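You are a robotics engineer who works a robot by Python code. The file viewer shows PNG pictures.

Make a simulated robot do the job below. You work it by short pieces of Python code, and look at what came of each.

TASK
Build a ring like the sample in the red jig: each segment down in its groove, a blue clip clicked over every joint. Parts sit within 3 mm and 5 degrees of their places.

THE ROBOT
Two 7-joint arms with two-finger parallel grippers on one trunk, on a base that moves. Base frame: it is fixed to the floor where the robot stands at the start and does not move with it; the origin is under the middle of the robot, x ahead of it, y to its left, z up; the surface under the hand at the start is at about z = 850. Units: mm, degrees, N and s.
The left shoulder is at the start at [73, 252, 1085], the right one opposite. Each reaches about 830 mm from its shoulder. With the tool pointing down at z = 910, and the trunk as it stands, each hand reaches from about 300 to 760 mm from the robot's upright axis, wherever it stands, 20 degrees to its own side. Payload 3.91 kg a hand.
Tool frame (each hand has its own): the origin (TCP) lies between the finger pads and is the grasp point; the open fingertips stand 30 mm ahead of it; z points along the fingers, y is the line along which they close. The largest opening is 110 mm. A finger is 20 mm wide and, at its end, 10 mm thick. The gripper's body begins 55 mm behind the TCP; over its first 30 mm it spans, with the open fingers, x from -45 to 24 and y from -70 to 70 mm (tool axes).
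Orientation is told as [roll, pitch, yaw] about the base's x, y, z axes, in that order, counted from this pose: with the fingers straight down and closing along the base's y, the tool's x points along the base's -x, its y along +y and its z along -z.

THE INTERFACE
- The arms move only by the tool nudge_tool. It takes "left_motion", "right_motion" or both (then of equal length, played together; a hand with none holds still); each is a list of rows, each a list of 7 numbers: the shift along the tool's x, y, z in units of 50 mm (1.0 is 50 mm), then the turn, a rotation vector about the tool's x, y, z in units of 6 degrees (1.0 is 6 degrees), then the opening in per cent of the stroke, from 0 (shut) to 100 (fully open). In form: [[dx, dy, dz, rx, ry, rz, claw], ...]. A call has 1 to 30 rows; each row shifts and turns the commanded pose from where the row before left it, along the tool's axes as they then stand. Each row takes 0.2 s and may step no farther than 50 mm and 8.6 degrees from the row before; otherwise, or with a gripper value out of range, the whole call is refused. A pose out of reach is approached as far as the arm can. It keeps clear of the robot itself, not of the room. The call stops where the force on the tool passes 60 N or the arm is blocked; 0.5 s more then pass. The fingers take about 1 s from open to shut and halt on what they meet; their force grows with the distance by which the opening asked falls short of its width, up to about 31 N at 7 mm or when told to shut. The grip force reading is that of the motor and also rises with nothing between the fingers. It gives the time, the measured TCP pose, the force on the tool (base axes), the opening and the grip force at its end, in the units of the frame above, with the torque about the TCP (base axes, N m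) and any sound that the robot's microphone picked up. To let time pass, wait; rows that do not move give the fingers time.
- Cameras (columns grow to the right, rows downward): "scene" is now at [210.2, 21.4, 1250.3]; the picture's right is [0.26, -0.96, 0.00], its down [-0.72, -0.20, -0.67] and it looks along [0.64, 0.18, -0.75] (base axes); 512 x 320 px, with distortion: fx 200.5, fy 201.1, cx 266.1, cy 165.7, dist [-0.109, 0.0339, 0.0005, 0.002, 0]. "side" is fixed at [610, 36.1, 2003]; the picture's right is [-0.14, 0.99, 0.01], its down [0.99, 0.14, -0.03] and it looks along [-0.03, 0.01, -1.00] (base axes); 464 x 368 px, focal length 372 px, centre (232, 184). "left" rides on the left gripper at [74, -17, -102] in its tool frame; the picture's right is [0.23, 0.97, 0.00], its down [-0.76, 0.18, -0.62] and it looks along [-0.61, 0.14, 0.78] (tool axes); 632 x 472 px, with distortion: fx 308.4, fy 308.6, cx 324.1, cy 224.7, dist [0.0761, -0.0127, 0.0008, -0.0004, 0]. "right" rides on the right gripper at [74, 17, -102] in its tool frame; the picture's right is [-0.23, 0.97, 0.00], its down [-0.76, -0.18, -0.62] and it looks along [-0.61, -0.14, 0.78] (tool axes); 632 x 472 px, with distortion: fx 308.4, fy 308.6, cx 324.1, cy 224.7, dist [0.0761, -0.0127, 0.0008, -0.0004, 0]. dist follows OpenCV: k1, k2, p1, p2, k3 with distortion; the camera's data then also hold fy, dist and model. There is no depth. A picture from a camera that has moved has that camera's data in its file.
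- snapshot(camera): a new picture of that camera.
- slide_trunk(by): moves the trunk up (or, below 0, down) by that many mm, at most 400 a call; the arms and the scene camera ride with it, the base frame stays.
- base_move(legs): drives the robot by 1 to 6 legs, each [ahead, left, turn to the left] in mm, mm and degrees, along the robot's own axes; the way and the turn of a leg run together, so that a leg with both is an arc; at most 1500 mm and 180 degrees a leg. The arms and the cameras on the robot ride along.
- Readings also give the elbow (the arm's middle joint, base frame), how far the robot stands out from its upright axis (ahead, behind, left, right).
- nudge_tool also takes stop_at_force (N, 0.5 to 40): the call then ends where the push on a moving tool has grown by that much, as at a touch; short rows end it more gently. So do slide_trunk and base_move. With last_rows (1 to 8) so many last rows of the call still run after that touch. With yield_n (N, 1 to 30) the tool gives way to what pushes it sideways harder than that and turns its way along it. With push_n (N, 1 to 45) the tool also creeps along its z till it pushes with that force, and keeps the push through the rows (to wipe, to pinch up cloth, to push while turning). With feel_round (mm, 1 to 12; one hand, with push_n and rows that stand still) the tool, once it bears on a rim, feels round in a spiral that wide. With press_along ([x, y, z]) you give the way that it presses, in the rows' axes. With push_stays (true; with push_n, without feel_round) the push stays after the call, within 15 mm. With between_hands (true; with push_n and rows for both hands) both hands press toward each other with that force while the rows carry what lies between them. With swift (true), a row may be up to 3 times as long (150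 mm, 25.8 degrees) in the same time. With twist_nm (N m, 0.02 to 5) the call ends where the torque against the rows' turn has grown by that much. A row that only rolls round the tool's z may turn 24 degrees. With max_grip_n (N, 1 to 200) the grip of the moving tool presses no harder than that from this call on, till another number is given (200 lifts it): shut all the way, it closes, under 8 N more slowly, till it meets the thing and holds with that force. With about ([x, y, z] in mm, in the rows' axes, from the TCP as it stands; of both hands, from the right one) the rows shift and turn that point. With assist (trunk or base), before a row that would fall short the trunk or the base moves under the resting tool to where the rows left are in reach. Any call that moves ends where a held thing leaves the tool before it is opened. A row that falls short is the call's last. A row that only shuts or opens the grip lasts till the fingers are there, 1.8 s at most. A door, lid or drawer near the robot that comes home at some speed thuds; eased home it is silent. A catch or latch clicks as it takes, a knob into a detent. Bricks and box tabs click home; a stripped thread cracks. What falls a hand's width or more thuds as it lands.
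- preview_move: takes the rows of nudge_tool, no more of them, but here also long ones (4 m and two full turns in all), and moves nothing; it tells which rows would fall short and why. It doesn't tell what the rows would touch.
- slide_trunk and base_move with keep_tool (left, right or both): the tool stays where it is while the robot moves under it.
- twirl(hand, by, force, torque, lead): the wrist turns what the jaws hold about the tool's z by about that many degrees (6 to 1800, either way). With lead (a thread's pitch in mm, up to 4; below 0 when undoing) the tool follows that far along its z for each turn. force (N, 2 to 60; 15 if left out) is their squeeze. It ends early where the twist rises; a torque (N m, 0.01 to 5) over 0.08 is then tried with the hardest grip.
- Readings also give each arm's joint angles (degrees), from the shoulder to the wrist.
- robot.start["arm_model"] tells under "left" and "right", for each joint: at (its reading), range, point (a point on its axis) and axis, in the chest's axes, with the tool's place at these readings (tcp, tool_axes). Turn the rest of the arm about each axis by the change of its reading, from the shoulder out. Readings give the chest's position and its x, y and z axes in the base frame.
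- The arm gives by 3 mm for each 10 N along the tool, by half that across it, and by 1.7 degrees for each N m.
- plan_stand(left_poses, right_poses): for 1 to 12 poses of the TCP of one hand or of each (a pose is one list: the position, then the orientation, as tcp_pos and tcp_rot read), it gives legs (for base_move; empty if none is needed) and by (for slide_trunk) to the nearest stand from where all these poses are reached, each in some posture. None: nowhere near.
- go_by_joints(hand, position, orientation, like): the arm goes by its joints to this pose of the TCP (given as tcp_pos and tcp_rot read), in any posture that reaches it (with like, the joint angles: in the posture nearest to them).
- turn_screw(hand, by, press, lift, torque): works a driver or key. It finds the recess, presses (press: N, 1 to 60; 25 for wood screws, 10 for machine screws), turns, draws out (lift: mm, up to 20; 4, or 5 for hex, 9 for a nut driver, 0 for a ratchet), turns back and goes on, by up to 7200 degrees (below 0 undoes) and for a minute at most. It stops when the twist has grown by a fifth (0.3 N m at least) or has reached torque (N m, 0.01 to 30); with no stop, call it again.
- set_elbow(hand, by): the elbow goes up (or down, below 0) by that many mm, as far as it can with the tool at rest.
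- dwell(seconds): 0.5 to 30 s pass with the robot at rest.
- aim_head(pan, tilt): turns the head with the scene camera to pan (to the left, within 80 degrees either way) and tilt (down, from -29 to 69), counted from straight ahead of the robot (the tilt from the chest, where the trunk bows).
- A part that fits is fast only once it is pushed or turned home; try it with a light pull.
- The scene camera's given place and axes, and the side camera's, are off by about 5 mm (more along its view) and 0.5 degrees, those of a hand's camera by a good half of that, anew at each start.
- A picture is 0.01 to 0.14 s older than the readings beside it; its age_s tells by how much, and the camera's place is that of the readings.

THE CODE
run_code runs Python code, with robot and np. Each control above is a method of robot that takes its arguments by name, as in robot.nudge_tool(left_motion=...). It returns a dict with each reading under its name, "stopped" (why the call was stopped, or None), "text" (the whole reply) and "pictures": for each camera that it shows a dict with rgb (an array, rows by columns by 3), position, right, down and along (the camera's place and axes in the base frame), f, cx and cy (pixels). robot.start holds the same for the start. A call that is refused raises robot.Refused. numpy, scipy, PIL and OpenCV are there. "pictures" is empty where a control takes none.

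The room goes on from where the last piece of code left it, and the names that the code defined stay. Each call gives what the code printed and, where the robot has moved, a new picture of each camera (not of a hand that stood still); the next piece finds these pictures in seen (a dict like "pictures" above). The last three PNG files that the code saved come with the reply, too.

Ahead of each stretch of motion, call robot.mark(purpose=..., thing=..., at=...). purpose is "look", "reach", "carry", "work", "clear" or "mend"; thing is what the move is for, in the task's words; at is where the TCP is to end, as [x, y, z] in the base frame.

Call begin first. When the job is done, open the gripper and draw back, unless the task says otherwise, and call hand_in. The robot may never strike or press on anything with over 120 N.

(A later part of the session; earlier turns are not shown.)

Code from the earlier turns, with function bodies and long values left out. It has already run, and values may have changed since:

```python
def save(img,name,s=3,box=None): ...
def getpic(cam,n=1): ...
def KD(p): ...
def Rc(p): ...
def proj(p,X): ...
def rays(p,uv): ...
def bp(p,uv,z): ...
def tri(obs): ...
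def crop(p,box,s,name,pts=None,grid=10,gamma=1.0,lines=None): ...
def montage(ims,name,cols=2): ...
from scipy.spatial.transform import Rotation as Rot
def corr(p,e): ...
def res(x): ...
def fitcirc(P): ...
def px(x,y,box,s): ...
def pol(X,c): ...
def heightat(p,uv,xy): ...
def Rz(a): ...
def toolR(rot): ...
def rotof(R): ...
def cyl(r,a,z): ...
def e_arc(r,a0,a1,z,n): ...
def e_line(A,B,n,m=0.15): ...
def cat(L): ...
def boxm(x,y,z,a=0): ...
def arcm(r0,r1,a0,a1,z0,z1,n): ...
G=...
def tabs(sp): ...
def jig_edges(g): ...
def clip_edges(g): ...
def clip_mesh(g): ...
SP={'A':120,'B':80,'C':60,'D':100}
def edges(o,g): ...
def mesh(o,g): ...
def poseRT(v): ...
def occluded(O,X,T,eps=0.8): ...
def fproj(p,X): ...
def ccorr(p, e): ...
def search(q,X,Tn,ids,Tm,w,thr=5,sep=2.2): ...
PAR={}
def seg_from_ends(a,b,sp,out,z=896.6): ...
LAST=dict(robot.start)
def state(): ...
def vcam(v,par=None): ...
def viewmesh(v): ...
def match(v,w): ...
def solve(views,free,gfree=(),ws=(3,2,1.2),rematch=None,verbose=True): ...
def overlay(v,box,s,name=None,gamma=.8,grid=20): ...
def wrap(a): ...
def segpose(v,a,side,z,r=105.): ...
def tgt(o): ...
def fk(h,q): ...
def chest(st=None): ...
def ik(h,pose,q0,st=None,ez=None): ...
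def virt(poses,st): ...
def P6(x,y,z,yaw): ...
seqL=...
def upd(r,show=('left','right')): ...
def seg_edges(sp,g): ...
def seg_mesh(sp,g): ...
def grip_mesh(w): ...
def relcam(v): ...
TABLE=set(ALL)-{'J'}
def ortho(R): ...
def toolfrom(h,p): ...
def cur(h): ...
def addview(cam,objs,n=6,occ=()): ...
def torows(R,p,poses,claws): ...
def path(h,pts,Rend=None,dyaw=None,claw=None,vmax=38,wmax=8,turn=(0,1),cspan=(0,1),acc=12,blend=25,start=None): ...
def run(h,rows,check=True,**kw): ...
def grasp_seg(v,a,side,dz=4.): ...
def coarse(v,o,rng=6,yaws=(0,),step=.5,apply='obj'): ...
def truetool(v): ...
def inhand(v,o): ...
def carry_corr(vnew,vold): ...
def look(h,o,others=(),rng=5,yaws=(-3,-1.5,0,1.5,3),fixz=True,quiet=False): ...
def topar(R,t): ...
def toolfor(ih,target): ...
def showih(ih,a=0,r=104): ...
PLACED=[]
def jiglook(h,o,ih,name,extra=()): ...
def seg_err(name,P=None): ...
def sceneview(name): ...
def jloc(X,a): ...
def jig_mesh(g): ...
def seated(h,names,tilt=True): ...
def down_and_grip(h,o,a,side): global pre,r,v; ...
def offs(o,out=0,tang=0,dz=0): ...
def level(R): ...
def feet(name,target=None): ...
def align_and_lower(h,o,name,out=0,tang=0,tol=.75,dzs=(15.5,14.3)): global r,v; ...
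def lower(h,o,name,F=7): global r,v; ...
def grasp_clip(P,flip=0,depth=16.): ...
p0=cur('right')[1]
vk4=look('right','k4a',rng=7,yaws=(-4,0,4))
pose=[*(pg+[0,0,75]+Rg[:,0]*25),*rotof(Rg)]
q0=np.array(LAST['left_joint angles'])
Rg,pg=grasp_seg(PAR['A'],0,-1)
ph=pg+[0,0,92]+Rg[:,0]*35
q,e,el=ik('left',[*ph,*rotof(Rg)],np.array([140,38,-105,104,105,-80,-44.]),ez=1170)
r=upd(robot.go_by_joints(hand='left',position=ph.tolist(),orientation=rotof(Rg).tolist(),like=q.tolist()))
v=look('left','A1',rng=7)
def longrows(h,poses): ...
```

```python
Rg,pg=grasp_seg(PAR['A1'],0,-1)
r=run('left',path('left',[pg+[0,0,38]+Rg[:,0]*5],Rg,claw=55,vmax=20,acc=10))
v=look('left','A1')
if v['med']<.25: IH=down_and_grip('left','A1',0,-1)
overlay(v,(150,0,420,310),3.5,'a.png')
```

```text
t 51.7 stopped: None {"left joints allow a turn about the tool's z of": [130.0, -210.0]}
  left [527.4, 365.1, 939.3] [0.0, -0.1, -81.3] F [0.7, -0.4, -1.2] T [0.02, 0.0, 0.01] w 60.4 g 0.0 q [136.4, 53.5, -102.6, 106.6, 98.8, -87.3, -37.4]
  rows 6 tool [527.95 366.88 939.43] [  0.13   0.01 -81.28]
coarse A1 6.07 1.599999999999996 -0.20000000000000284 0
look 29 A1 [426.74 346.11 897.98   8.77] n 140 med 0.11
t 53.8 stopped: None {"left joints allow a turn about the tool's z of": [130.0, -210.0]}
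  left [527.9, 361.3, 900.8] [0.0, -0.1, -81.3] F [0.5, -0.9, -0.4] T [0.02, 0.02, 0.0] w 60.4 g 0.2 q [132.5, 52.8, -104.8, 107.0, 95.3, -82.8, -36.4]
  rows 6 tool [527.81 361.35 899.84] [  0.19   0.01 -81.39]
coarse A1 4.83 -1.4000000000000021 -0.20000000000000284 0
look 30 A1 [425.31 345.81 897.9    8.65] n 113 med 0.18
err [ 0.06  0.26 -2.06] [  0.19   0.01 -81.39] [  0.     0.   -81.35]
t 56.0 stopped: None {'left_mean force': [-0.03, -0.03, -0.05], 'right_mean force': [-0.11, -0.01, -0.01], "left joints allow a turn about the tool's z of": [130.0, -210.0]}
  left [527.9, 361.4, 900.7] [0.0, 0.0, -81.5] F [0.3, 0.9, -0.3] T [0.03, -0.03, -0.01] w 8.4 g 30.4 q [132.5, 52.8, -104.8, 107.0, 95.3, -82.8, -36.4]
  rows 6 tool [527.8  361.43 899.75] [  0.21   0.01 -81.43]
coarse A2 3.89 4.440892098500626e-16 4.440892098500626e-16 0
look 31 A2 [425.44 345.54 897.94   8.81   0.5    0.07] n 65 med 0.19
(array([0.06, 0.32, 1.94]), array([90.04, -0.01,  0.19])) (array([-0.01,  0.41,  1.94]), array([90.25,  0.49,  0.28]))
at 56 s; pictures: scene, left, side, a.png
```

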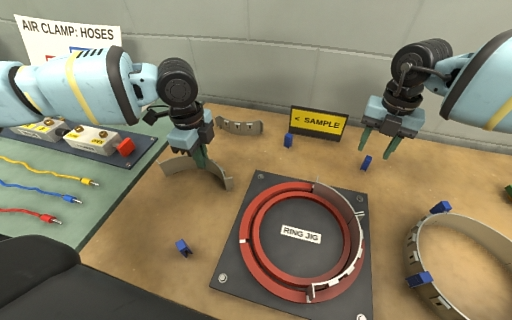

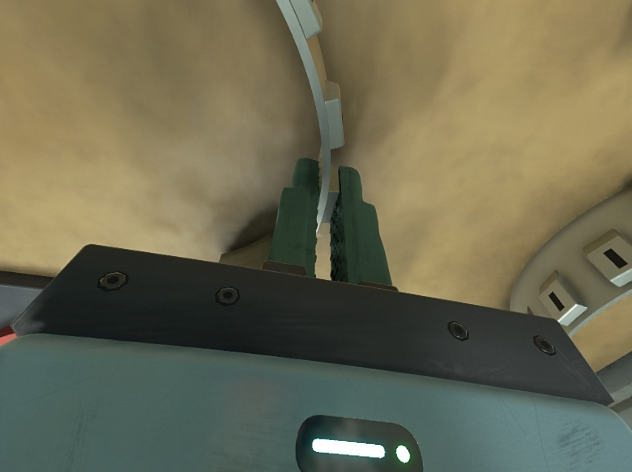

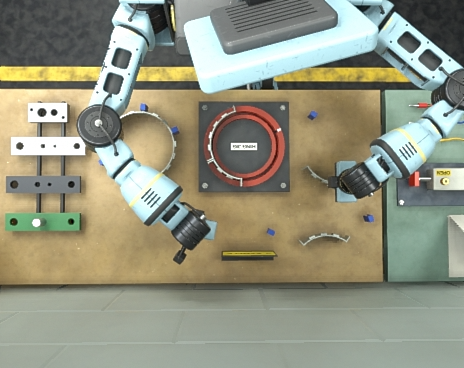

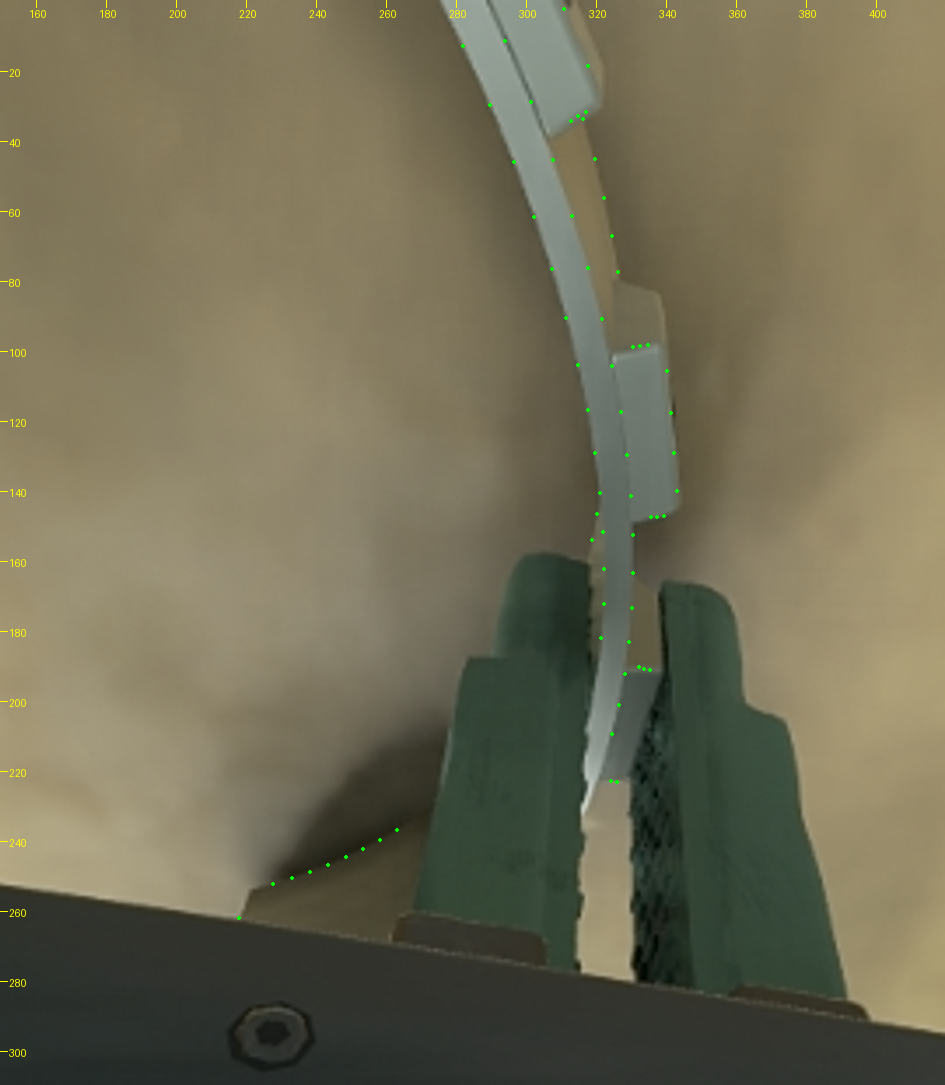

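```python
TABLE.discard('A')
PAR['A2']=PAR['A2'][:4];solve([v],['A2'],ws=(2,1.5));IH=inhand(v,'A2');print(showih(IH))
Rt,pt=toolfor(IH,offs('A',2,9,22));print(pt,rotof(Rt));p0=cur('left')[1]
robot.mark(purpose='carry',thing='ring segment with five tabs',at=toolfor(IH,tgt('A'))[1].round(1).tolist())
rows=path('left',[np.r_[p0[:2],975],np.r_[pt[:2],975],pt],level(Rt),turn=(.1,.8),blend=40,acc=9)
r=run('left',rows)
v=jiglook('left','A',IH,'A3');seg_err('A3');print(showih(inhand(v,'A3')))
v['objs']+=['Cp'];overlay(v,(0,0,460,300),3.2,'a.png')
vs=sceneview('A3');vs['objs']+=['Cp','Dp'];overlay(vs,(215,160,380,315),8,'b.png')
```

```text
A2 [425.36 345.56 897.19   8.61] +- [0.14 0.26 0.45 0.11]
view 31 left [0. 0. 0. 0. 0. 0.] {'A2': 64} med 0.29
(array([-0.35,  0.33,  2.56]), array([90.04, -0.01,  0.21]))
[494.56 170.31 934.3 ] [  0.21   0.01 -21.81]
t 59.2 stopped: None {"left joints allow a turn about the tool's z of": [220.0, -140.0]}
  left [496.0, 168.4, 934.8] [0.2, 0.2, -21.5] F [0.5, 1.3, -3.5] T [0.08, 0.01, 0.02] w 8.4 g 31.2 q [139.8, 27.4, -105.1, 111.8, 103.7, -78.5, 51.3]
  rows 14 tool [498.4  167.3  934.25] [  0.21   0.24 -21.58]
coarse J 5.77 0.5 1.5 0
jig n 141 med 0.16 view corr [-1.   -1.23 -0.17] [-0.08 -0.12 -0.05]
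by earlier in-hand [459.77  69.34 931.75  68.41   0.1    0.03]
now [460.16  69.32 931.6   68.55   0.54   0.01] n 63 med 0.11
  foot at -60.0 radial,tangential,z [ 3.57  6.67 21.01]
  foot at 0 radial,tangential,z [-0.93  4.63 21.83]
  foot at 60.0 radial,tangential,z [-4.96  7.5  22.68]
(array([-0.47,  0.45,  2.68]), array([90.18,  0.44,  0.19]))
at 59 s; pictures: scene, left, side, a.png, b.png
```

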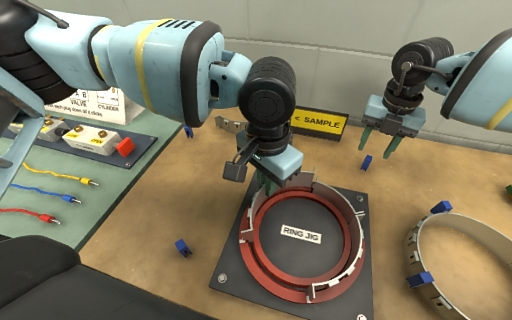

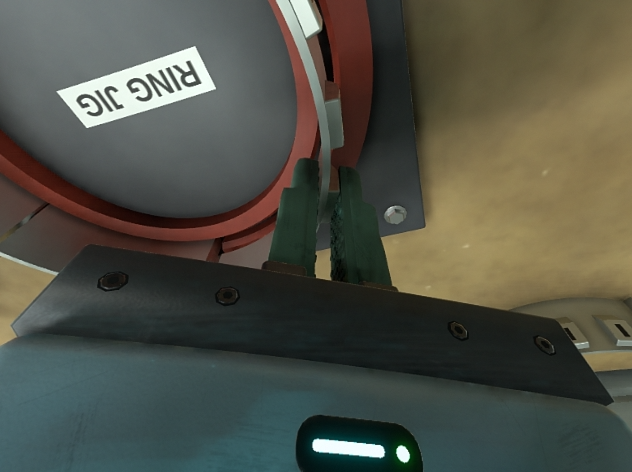

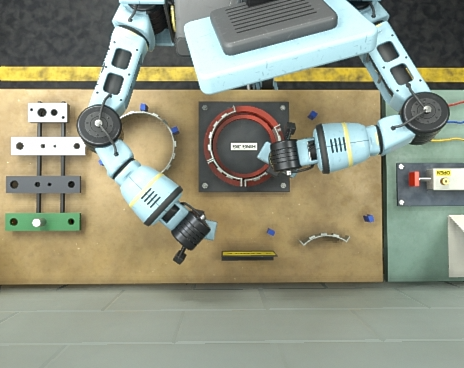

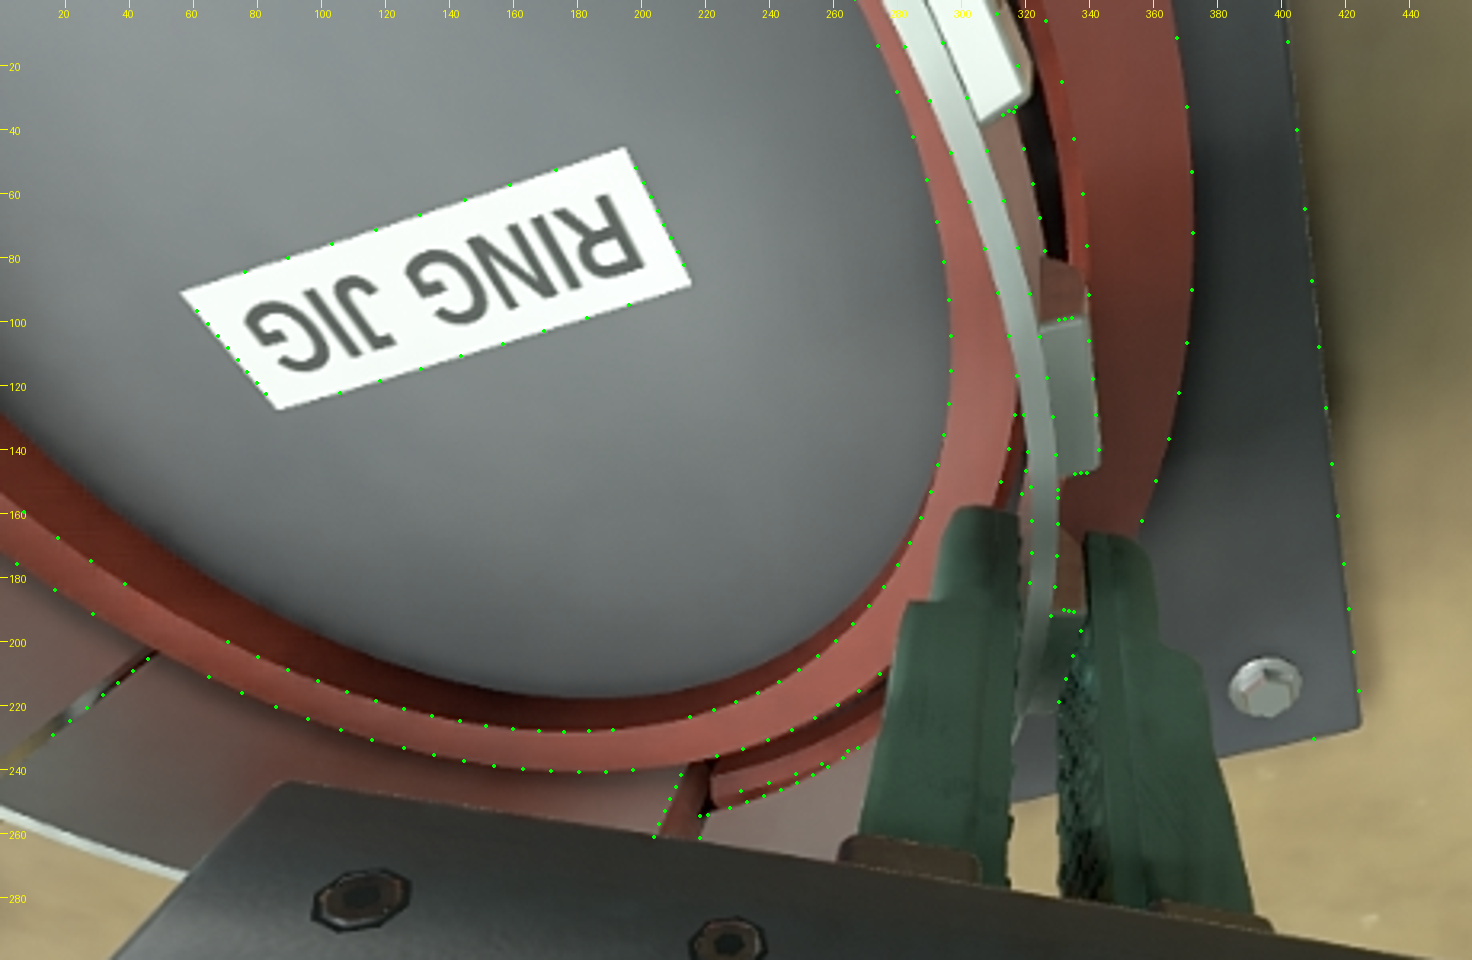

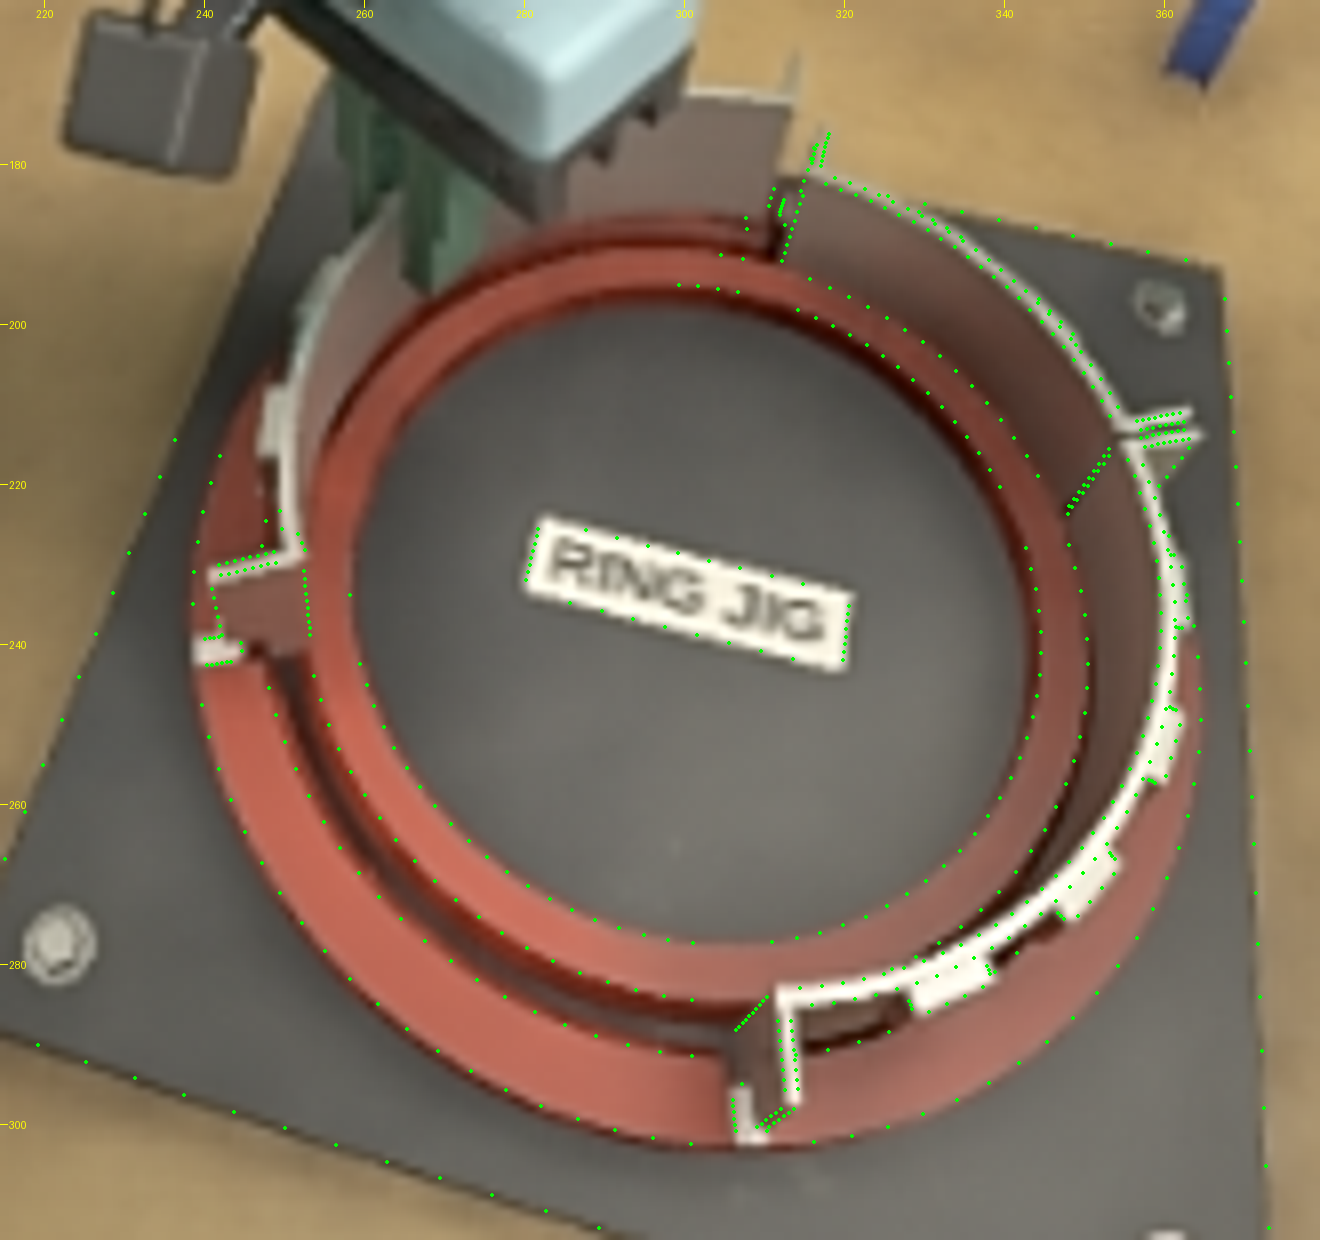

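```python
print(align_and_lower('left','A','A3',tang=-.1,dzs=(16.,14.8)))
```

```text
t 60.3 stopped: None {"left joints allow a turn about the tool's z of": [220.0, -140.0]}
  left [500.8, 168.6, 928.3] [-0.1, -0.5, -26.8] F [0.3, 0.0, -3.4] T [0.04, -0.02, -0.04] w 8.4 g 30.7 q [138.6, 27.5, -104.9, 111.6, 102.3, -78.1, 46.0]
  rows 4 tool [502.24 166.63 928.28] [ -0.13  -0.4  -26.84]
coarse J 5.77 0.5 0.5 0
jig n 133 med 0.17 view corr [-0.94 -0.96 -0.29] [ 0.02 -0.14 -0.02]
by earlier in-hand [455.49  72.93 925.93  63.32  -0.08   0.24]
now [455.57  72.9  925.76  63.25  -0.12   0.31] n 59 med 0.12
  foot at -60.0 radial,tangential,z [ 0.02  0.61 15.91]
  foot at 0 radial,tangential,z [ 0.43  0.35 15.46]
  foot at 60.0 radial,tangential,z [ 0.41 -0.13 15.56]
t 61.8 stopped: stopped in row 5 (left hand): the force on the tool changed by as much as was asked; the commanded pose now lies on the row's line, as far along as the tool got {"left joints allow a turn about the tool's z of": [220.0, -150.0], 'stopped in row 5 (left hand)': "the force on the tool changed by as much as was asked; the commanded pose now lies on the row's line, as far along as the tool got"}
  left [502.5, 168.4, 925.5] [-0.3, -0.1, -26.7] F [-0.7, 0.7, -1.7] T [0.07, 0.24, -0.05] w 8.4 g 31.1 q [138.0, 27.5, -104.9, 111.0, 102.2, -78.1, 45.5]
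  rows 8 tool [503.68 168.02 924.29] [ -0.33  -0.07 -26.72]
coarse J 5.81 0.5 1.5 0
jig n 134 med 0.17 view corr [-0.88 -1.28  0.02] [-0.02 -0.15 -0.12]
by earlier in-hand [457.08  73.75 922.53  63.27   0.19   0.55]
now [457.17  73.74 922.7   63.35   0.3    0.58] n 62 med 0.11
  foot at -60.0 radial,tangential,z [ 1.23  1.53 11.97]
  foot at 0 radial,tangential,z [ 1.66 -0.14 11.92]
  foot at 60.0 radial,tangential,z [ 0.43 -1.36 12.9 ]
True
at 62 s; pictures: scene, left, side
```

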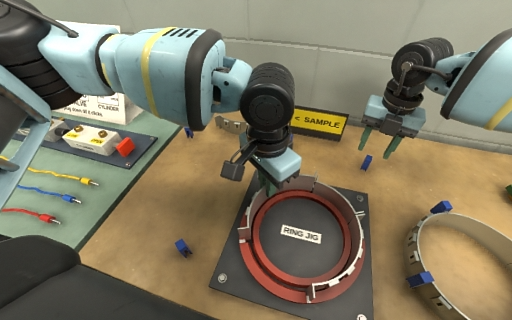

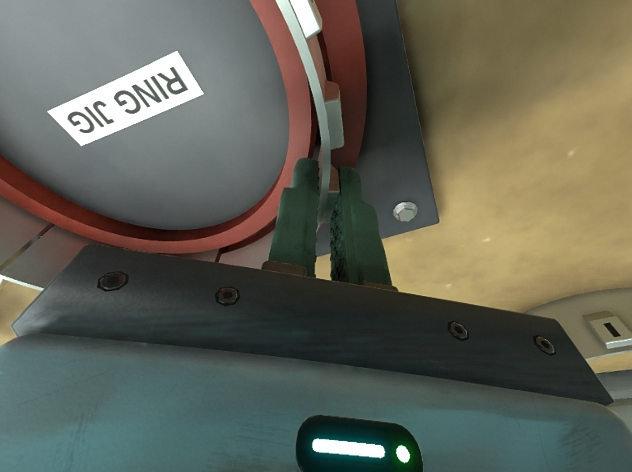

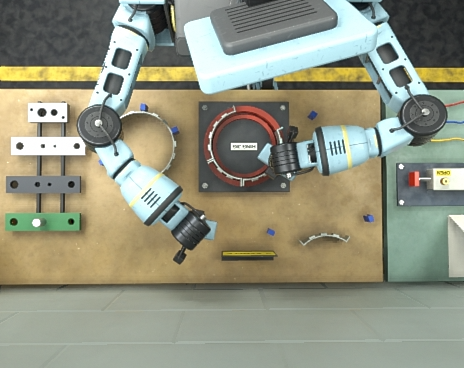

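```python
R0,p0=truetool(v);ih=inhand(v,'A3');p1=p0+Rz(tgt('A')[3])@[-2.0,0.1,0]
rows=path('left',[p1+[0,0,.3],p1-[0,0,15]],R0,start=(R0,p0),vmax=2.2,acc=1.2,blend=.3)
r=run('left',rows,stop_at_force=8)
v=jiglook('left','A',ih,'A3');seg_err('A3')
```

```text
t 64.7 stopped: stopped in row 10 (left hand): the force on the tool changed by as much as was asked; the commanded pose now lies on the row's line, as far along as the tool got {"left joints allow a turn about the tool's z of": [220.0, -150.0], 'stopped in row 10 (left hand)': "the force on the tool changed by as much as was asked; the commanded pose now lies on the row's line, as far along as the tool got"}
  left [500.2, 165.6, 912.6] [-0.1, -0.3, -27.0] F [0.6, 0.3, -2.5] T [0.04, -0.03, 0.06] w 8.4 g 31.3 q [136.8, 27.2, -105.5, 111.6, 100.5, -77.4, 46.4]
  rows 10 tool [499.91 166.34 912.96] [ -0.06  -0.13 -27.01]
coarse J 5.75 -1.0 1.5 0
jig n 98 med 0.25 view corr [ 0.81 -1.57 -0.33] [ 0.04 -0.17 -0.06]
by earlier in-hand [454.76  72.16 910.39  63.11   0.25   0.24]
now [454.47  72.14 910.35  63.02   0.85   0.16] n 43 med 0.14
  foot at -60.0 radial,tangential,z [-1.78  0.04 -0.85]
  foot at 0 radial,tangential,z [-0.61  1.42  0.32]
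  foot at 60.0 radial,tangential,z [1.15 1.1  1.77]
at 65 s; pictures: scene, left, side
```

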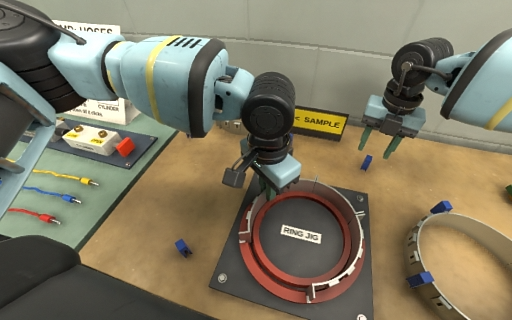

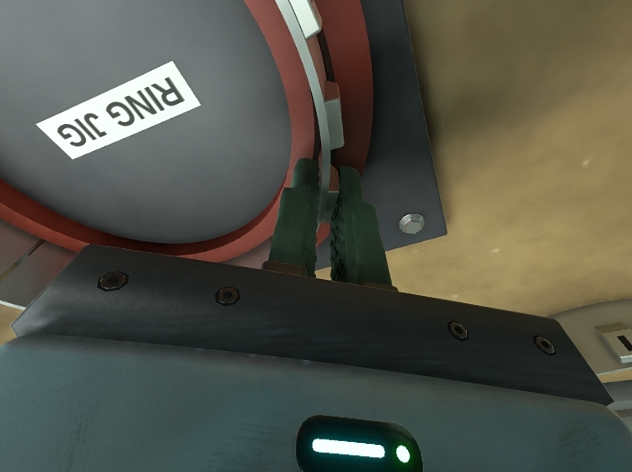

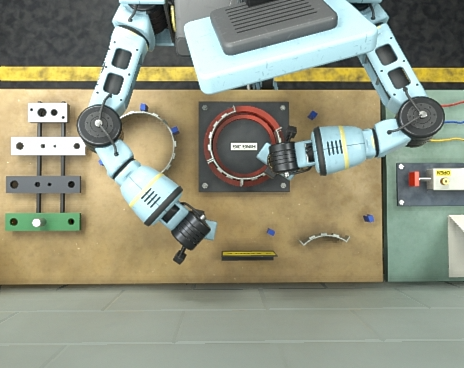

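```python
R0,p0=truetool(v);ih=inhand(v,'A3');p1=p0+Rz(tgt('A')[3])@[0.9,-1.3,-1.2]
r=run('left',path('left',[p1],R0,start=(R0,p0),vmax=1.5,acc=2))
v=jiglook('left','A',IH,'A3');seg_err('A3')
PAR['Ap']=PAR['A3'].copy();PLACED.append('Ap')
def viewmesh(v):
    T=[]
    for o in set(v['objs']+v.get('occ',[])):
        R,t=poseRT(PAR[o]);T.append(mesh(o,G)@R.T+t)
    for h,(R,t,w) in v['tool'].items():
        T.append(grip_mesh(w)@R.T+t)
        if v['cam']!=h: T+=[b@R.T+t for b in(boxm((-48,30),(-72,72),(-125,-53)),boxm((-50,50),(-50,50),(-260,-120)),boxm((55,100),(-42,42),(-130,-90)))]
    return np.vstack(T)
def scenefit(objs=None):
    names=[]
    for o in (objs or [p for p in PLACED if p[0] in SP]): n=o[0]+'s';PAR[n]=np.r_[PAR[o][:4],0,0];PAR[n][2]=tgt(o[0])[2];names.append(n)
    keep=list(PLACED);PLACED[:]=[p for p in keep if p[0] not in SP]
    try: vs=seated('scene',names,tilt=False)
    finally: PLACED[:]=keep
    return vs
vs=scenefit();overlay(vs,(225,165,380,315),8,'b.png')
```

```text
t 65.3 stopped: None {"left joints allow a turn about the tool's z of": [220.0, -150.0]}
  left [500.7, 165.8, 912.6] [-0.1, -0.1, -27.1] F [-1.7, -0.8, 0.0] T [0.05, -0.02, 0.04] w 8.4 g 30.6 q [136.7, 27.2, -105.4, 111.4, 100.6, -77.4, 46.0]
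  rows 3 tool [501.   166.46 914.22] [ -0.12  -0.12 -27.15]
coarse J 5.01 0.0 0.5 0
jig n 109 med 0.24 view corr [ 0.21 -1.47 -1.45] [ 0.03 -0.14 -0.04]
by earlier in-hand [454.46  72.58 910.83  62.85  -0.24   0.24]
now [454.87  72.43 910.74  62.93   0.53   0.37] n 43 med 0.13
  foot at -60.0 radial,tangential,z [-1.22 -0.15 -0.14]
  foot at 0 radial,tangential,z [-0.36  0.76  0.34]
  foot at 60.0 radial,tangential,z [0.85 0.47 1.48]
scene jig n 348 med 0.11
Ds [ 455.71   71.62  909.74 -107.18   -0.     -0.  ] 82 med 0.15
  foot at -50.0 radial,tangential,z [ 0.05 -0.09  0.  ]
  foot at 0 radial,tangential,z [ 0.44 -0.32  0.  ]
  foot at 50.0 radial,tangential,z [ 0.51 -0.77 -0.  ]
Cs [454.91  72.73 909.74 -26.35   0.     0.  ] 18 med 0.15
  foot at -30.0 radial,tangential,z [-0.85  0.64 -0.  ]
  foot at 0 radial,tangential,z [-0.84  1.1  -0.  ]
  foot at 30.0 radial,tangential,z [-0.61  1.48 -0.  ]
As [456.    72.75 909.74  63.54   0.    -0.  ] 45 med 0.15
  foot at -60.0 radial,tangential,z [0.49 1.24 0.  ]
  foot at 0 radial,tangential,z [0.76 0.51 0.  ]
  foot at 60.0 radial,tangential,z [ 0.26 -0.08  0.  ]
at 65 s; pictures: scene, side, b.png
```

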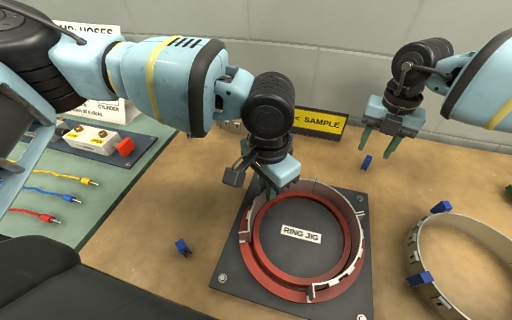

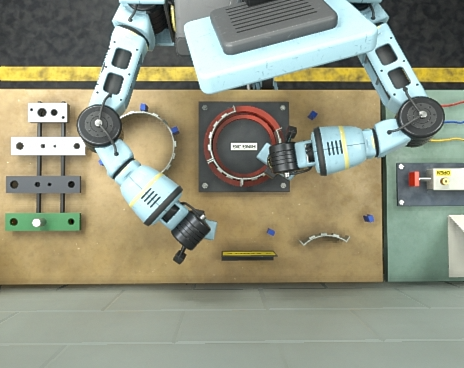

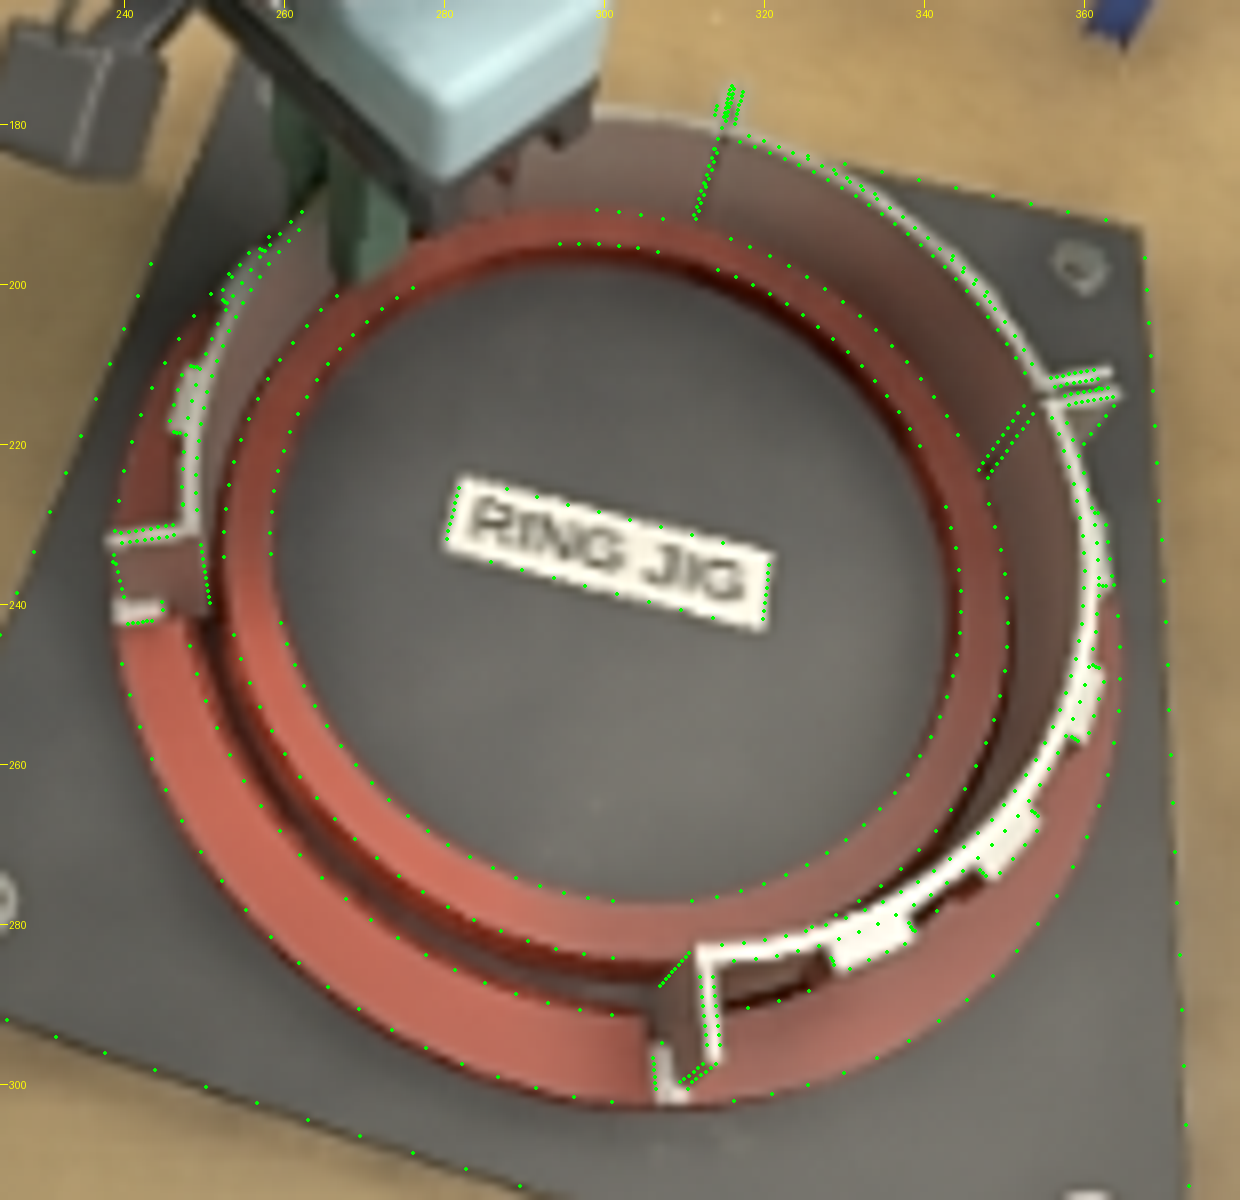

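```python
Rg,pg=grasp_seg(PAR['B'],0,1);p0=cur('left')[1]
robot.mark(purpose='clear',thing='ring segment with five tabs',at=np.r_[p0[:2],970].round(1).tolist())
r=run('left',[[0,0,0,0,0,0,c] for c in(12,26,40)],check=False)
v=seated('left',['Ap'])
robot.mark(purpose='reach',thing='ring segment with three tabs',at=pg.round(1).tolist())
r=run('left',path('left',[np.r_[p0[:2],975],np.r_[pg[:2],972],pg+[0,0,44]],Rg,claw=55,turn=(.15,.92),blend=28))
PAR['B1']=PAR['B'].copy();v=look('left','B1',rng=7)
if v['med']<.25 and len(v['r'])>80: IH=down_and_grip('left','B1',0,1)
overlay(v,(200,0,470,310),3.5,'a.png')
```

```text
t 67.3 stopped: None {'left_mean force': [-0.07, 0.23, -0.3], 'right_mean force': [-0.22, -0.07, 0.01], "left joints allow a turn about the tool's z of": [220.0, -150.0]}
  left [501.3, 166.5, 914.3] [0.0, -0.2, -27.1] F [-0.2, -1.1, -0.1] T [0.02, 0.02, -0.02] w 43.5 g 0.1 q [136.8, 27.2, -105.4, 111.4, 100.5, -77.5, 46.1]
  rows 3 tool [501.87 166.19 913.17] [  0.02  -0.21 -27.1 ]
coarse J 5.56 0.0 1.0 0
left jig n 109 med 0.24
coarse Ap 5.65 0.5 0.0 0
Ap [454.99  72.48 910.06  62.97   0.14  -0.23] 86 med 0.12
  foot at -60.0 radial,tangential,z [-0.53  0.26  0.31]
  foot at 0 radial,tangential,z [0.26 0.41 0.73]
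  foot at 60.0 radial,tangential,z [ 0.79 -0.2   0.74]
t 70.3 stopped: None {"left joints allow a turn about the tool's z of": [120.0, -230.0]}
  left [685.8, 344.5, 942.7] [0.0, -0.2, -77.6] F [0.9, -0.2, 0.5] T [0.01, -0.01, 0.01] w 60.3 g 0.1 q [130.0, 26.6, -100.0, 59.5, 100.4, -89.2, -53.5]
  rows 12 tool [686.53 344.51 943.66] [ -0.13  -0.23 -77.63]
coarse B1 6.18 0.19999999999999574 0.19999999999999574 0
look 40 B1 [ 788.34  365.55  897.13 -167.62] n 155 med 0.15
t 72.5 stopped: None {"left joints allow a turn about the tool's z of": [120.0, -230.0]}
  left [685.7, 341.3, 901.2] [0.2, 0.4, -77.4] F [0.0, 0.4, -0.2] T [0.01, -0.03, -0.01] w 60.3 g 0.1 q [126.1, 26.7, -100.3, 60.8, 97.7, -85.6, -52.2]
  rows 6 tool [686.38 342.99 901.69] [  0.19   0.36 -77.6 ]
coarse B1 4.76 0.3999999999999968 0.3999999999999968 0
look 41 B1 [ 788.32  366.8   898.36 -167.45] n 120 med 0.20
err [ 1.1   0.73 -0.67] [  0.19   0.36 -77.6 ] [  0.     0.   -77.45]
t 74.7 stopped: None {'left_mean force': [-0.06, -0.09, 0.18], 'right_mean force': [0.01, -0.03, -0.02], "left joints allow a turn about the tool's z of": [120.0, -230.0]}
  left [685.8, 341.2, 901.3] [0.2, 0.4, -77.4] F [0.6, 0.7, 0.1] T [-0.01, 0.03, -0.03] w 8.7 g 30.6 q [126.1, 26.7, -100.3, 60.7, 97.7, -85.6, -52.2]
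  rows 6 tool [686.47 342.88 901.79] [  0.19   0.36 -77.6 ]
coarse B2 3.79 4.440892098500626e-16 4.440892098500626e-16 -1.5
look 42 B2 [ 788.4   364.84  898.25 -168.53    0.06    0.06] n 75 med 0.16
(array([1.08, 0.66, 3.34]), array([-89.85,   0.36,  -0.19])) (array([1.23, 0.26, 3.66]), array([-90.93,   0.43,  -0.12]))
at 75 s; pictures: scene, left, side, a.png
```

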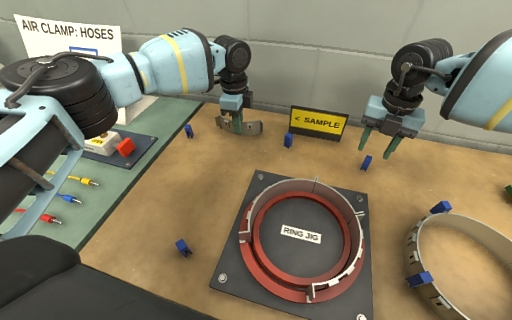

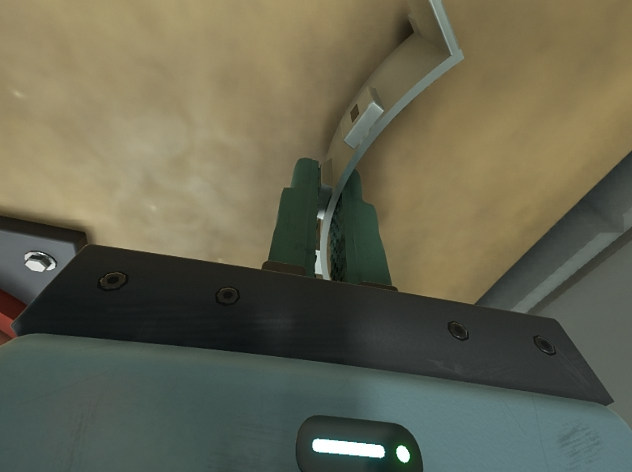

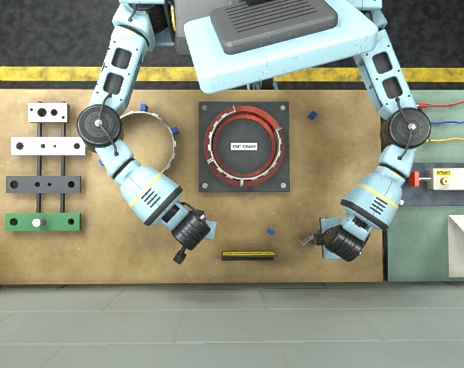

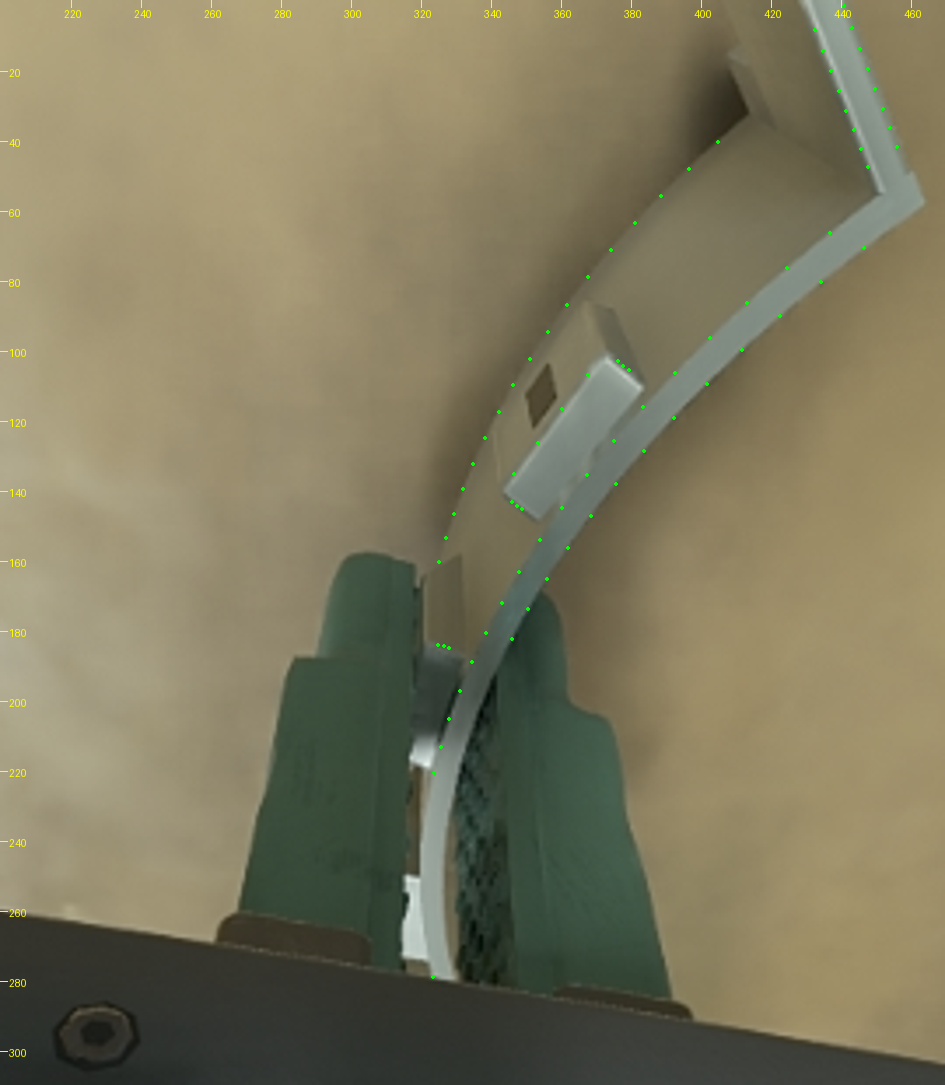

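```python
TABLE.discard('B')
Rt,pt=toolfor(IH,offs('B',7,0,60));print(pt,rotof(Rt));p0=cur('left')[1]
robot.mark(purpose='carry',thing='ring segment with three tabs',at=toolfor(IH,tgt('B'))[1].round(1).tolist())
rows=path('left',[np.r_[p0[:2],985],np.r_[pt[:2]+[25,18],985],pt],level(Rt),turn=(.1,.85),blend=45,acc=9)
r=run('left',rows)
v=jiglook('left','B',IH,'B3');seg_err('B3');print(showih(inhand(v,'B3')))
```

```text
[348.69 103.13 973.4 ] [   0.13    0.42 -105.9 ]
t 78.5 stopped: None {"left joints allow a turn about the tool's z of": [170.0, -180.0]}
  left [346.6, 102.2, 973.5] [-0.2, 0.0, -105.5] F [-0.1, -0.1, -2.2] T [-0.03, 0.01, -0.02] w 8.7 g 30.5 q [142.6, 19.8, -91.7, 133.3, 109.3, -80.2, -2.0]
  rows 17 tool [347.4  102.68 973.27] [  -0.24   -0.11 -105.53]
coarse J 6.12 -2.0 1.0 0
jig n 166 med 0.13 view corr [ 1.55 -0.53 -0.69] [-0.12 -0.09  0.05]
by earlier in-hand [449.52  73.67 968.64 163.59   0.62  -0.23]
now [449.41  73.62 968.85 163.53   0.66  -0.31] n 83 med 0.11
  foot at -40.0 radial,tangential,z [ 4.43  5.56 58.77]
  foot at 0 radial,tangential,z [ 6.56  1.55 59.66]
  foot at 40.0 radial,tangential,z [ 5.61 -2.88 60.29]
(array([1.27, 0.17, 3.31]), array([-90.99,   0.47,  -0.19]))
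at 79 s; pictures: scene, left, side
```

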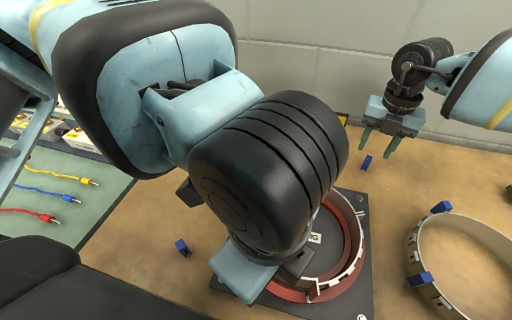

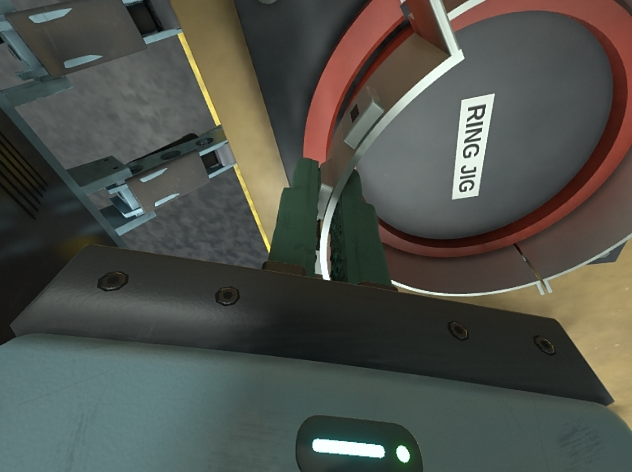

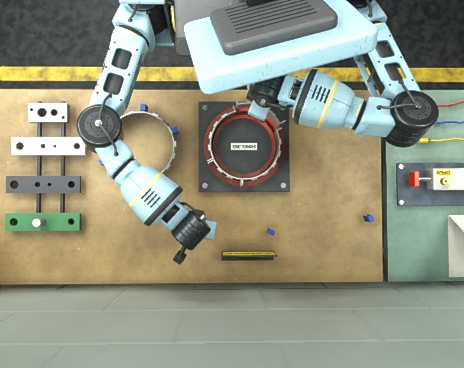

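```python
ih=inhand(v,'B3');Rt,pt=toolfor(ih,offs('B',.6,-.2,15.5))
pts=[toolfor(ih,offs('B',6,-.2,52))[1],toolfor(ih,offs('B',4,-.2,26))[1],pt]
r=run('left',path('left',pts,Rt,start=truetool(v),vmax=5,acc=2,turn=(0,.3),blend=4),stop_at_force=7)
v=jiglook('left','B',ih,'B3');seg_err('B3')
vs=sceneview('B3');vs['objs']+=['Dp'];vs['tool']={};v['objs']+=['Ap']
montage([overlay(v,(390,0,490,100),7),overlay(vs,(290,265,340,315),14)],'a.png')
```

```text
t 81.2 stopped: None {"left joints allow a turn about the tool's z of": [170.0, -180.0]}
  left [355.0, 101.6, 927.9] [0.5, 0.6, -106.1] F [-2.3, -1.1, -3.1] T [-0.05, 0.07, 0.03] w 8.7 g 31.0 q [138.2, 18.4, -97.1, 133.9, 100.7, -78.0, -0.6]
  rows 12 tool [354.21 100.74 930.13] [   0.47    0.4  -105.95]
coarse J 4.92 -1.0 -1.5 0
jig n 132 med 0.14 view corr [ 1.59  0.43 -1.33] [-0.01  0.04  0.04]
by earlier in-hand [455.82  72.07 925.94 163.09   0.08   0.24]
now [455.82  72.19 926.17 163.14  -0.01   0.3 ] n 83 med 0.11
  foot at -40.0 radial,tangential,z [-0.3  -0.49 16.02]
  foot at 0 radial,tangential,z [-0.51 -0.2  15.88]
  foot at 40.0 radial,tangential,z [-0.48  0.16 16.  ]
at 81 s; pictures: scene, left, side, a.png
```

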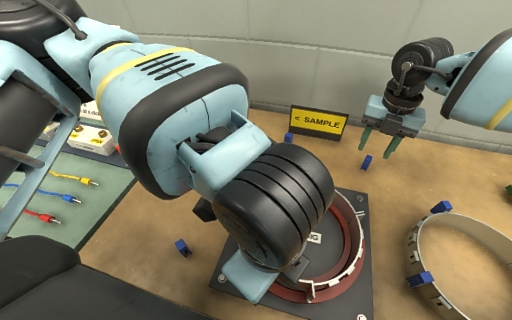

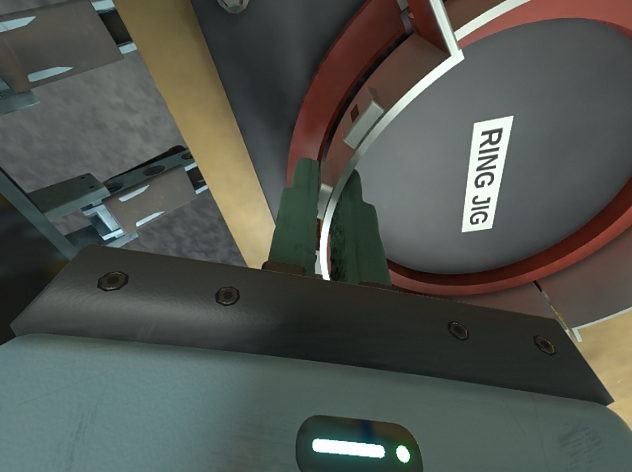

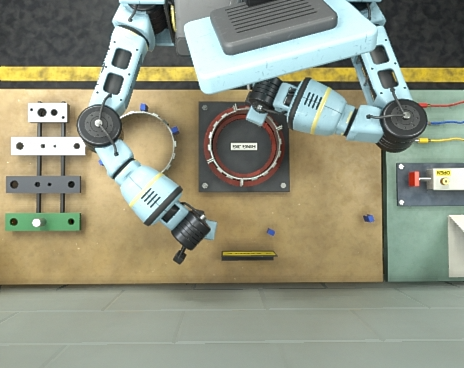

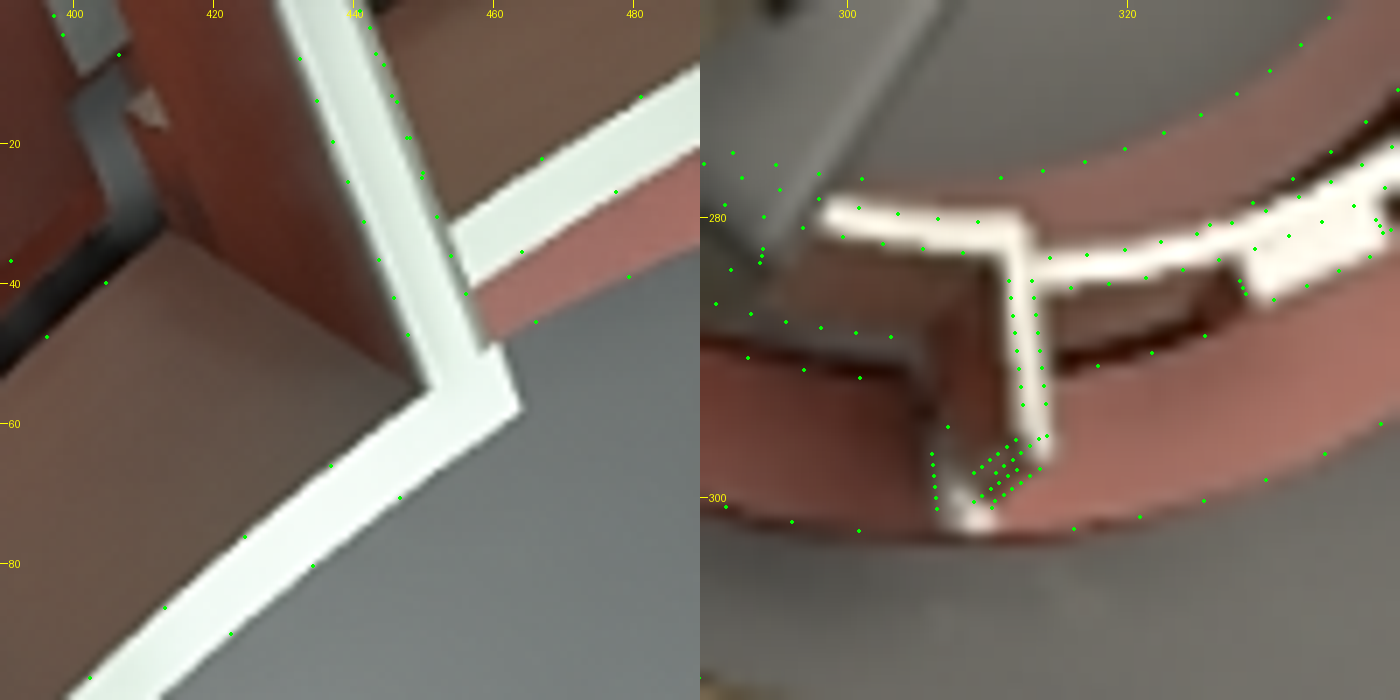

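```python
lower('left','B','B3',F=9)
```

```text
t 83.7 stopped: stopped in row 8 (left hand): the force on the tool changed by as much as was asked; the commanded pose now lies on the row's line, as far along as the tool got {"left joints allow a turn about the tool's z of": [170.0, -180.0], 'stopped in row 8 (left hand)': "the force on the tool changed by as much as was asked; the commanded pose now lies on the row's line, as far along as the tool got"}
  left [355.2, 101.5, 913.6] [0.6, 0.6, -106.1] F [-0.8, -0.1, -3.0] T [-0.01, 0.0, -0.02] w 8.7 g 30.8 q [137.3, 17.7, -99.6, 134.2, 98.0, -76.5, 0.3]
  rows 8 tool [354.35 101.32 913.54] [   0.42    0.61 -105.94]
coarse J 6.13 -1.5 0.5 0
jig n 116 med 0.22 view corr [ 1.35 -0.42 -0.42] [-0.1  -0.05 -0.03]
by earlier in-hand [455.75  71.69 910.72 163.09  -0.15   0.36]
now [455.71  71.59 910.81 163.01  -0.03   0.39] n 68 med 0.12
  foot at -40.0 radial,tangential,z [-0.79 -0.38  0.55]
  foot at 0 radial,tangential,z [-0.66  0.15  0.36]
  foot at 40.0 radial,tangential,z [-0.22  0.47  0.5 ]
at 84 s; pictures: scene, left, side
```

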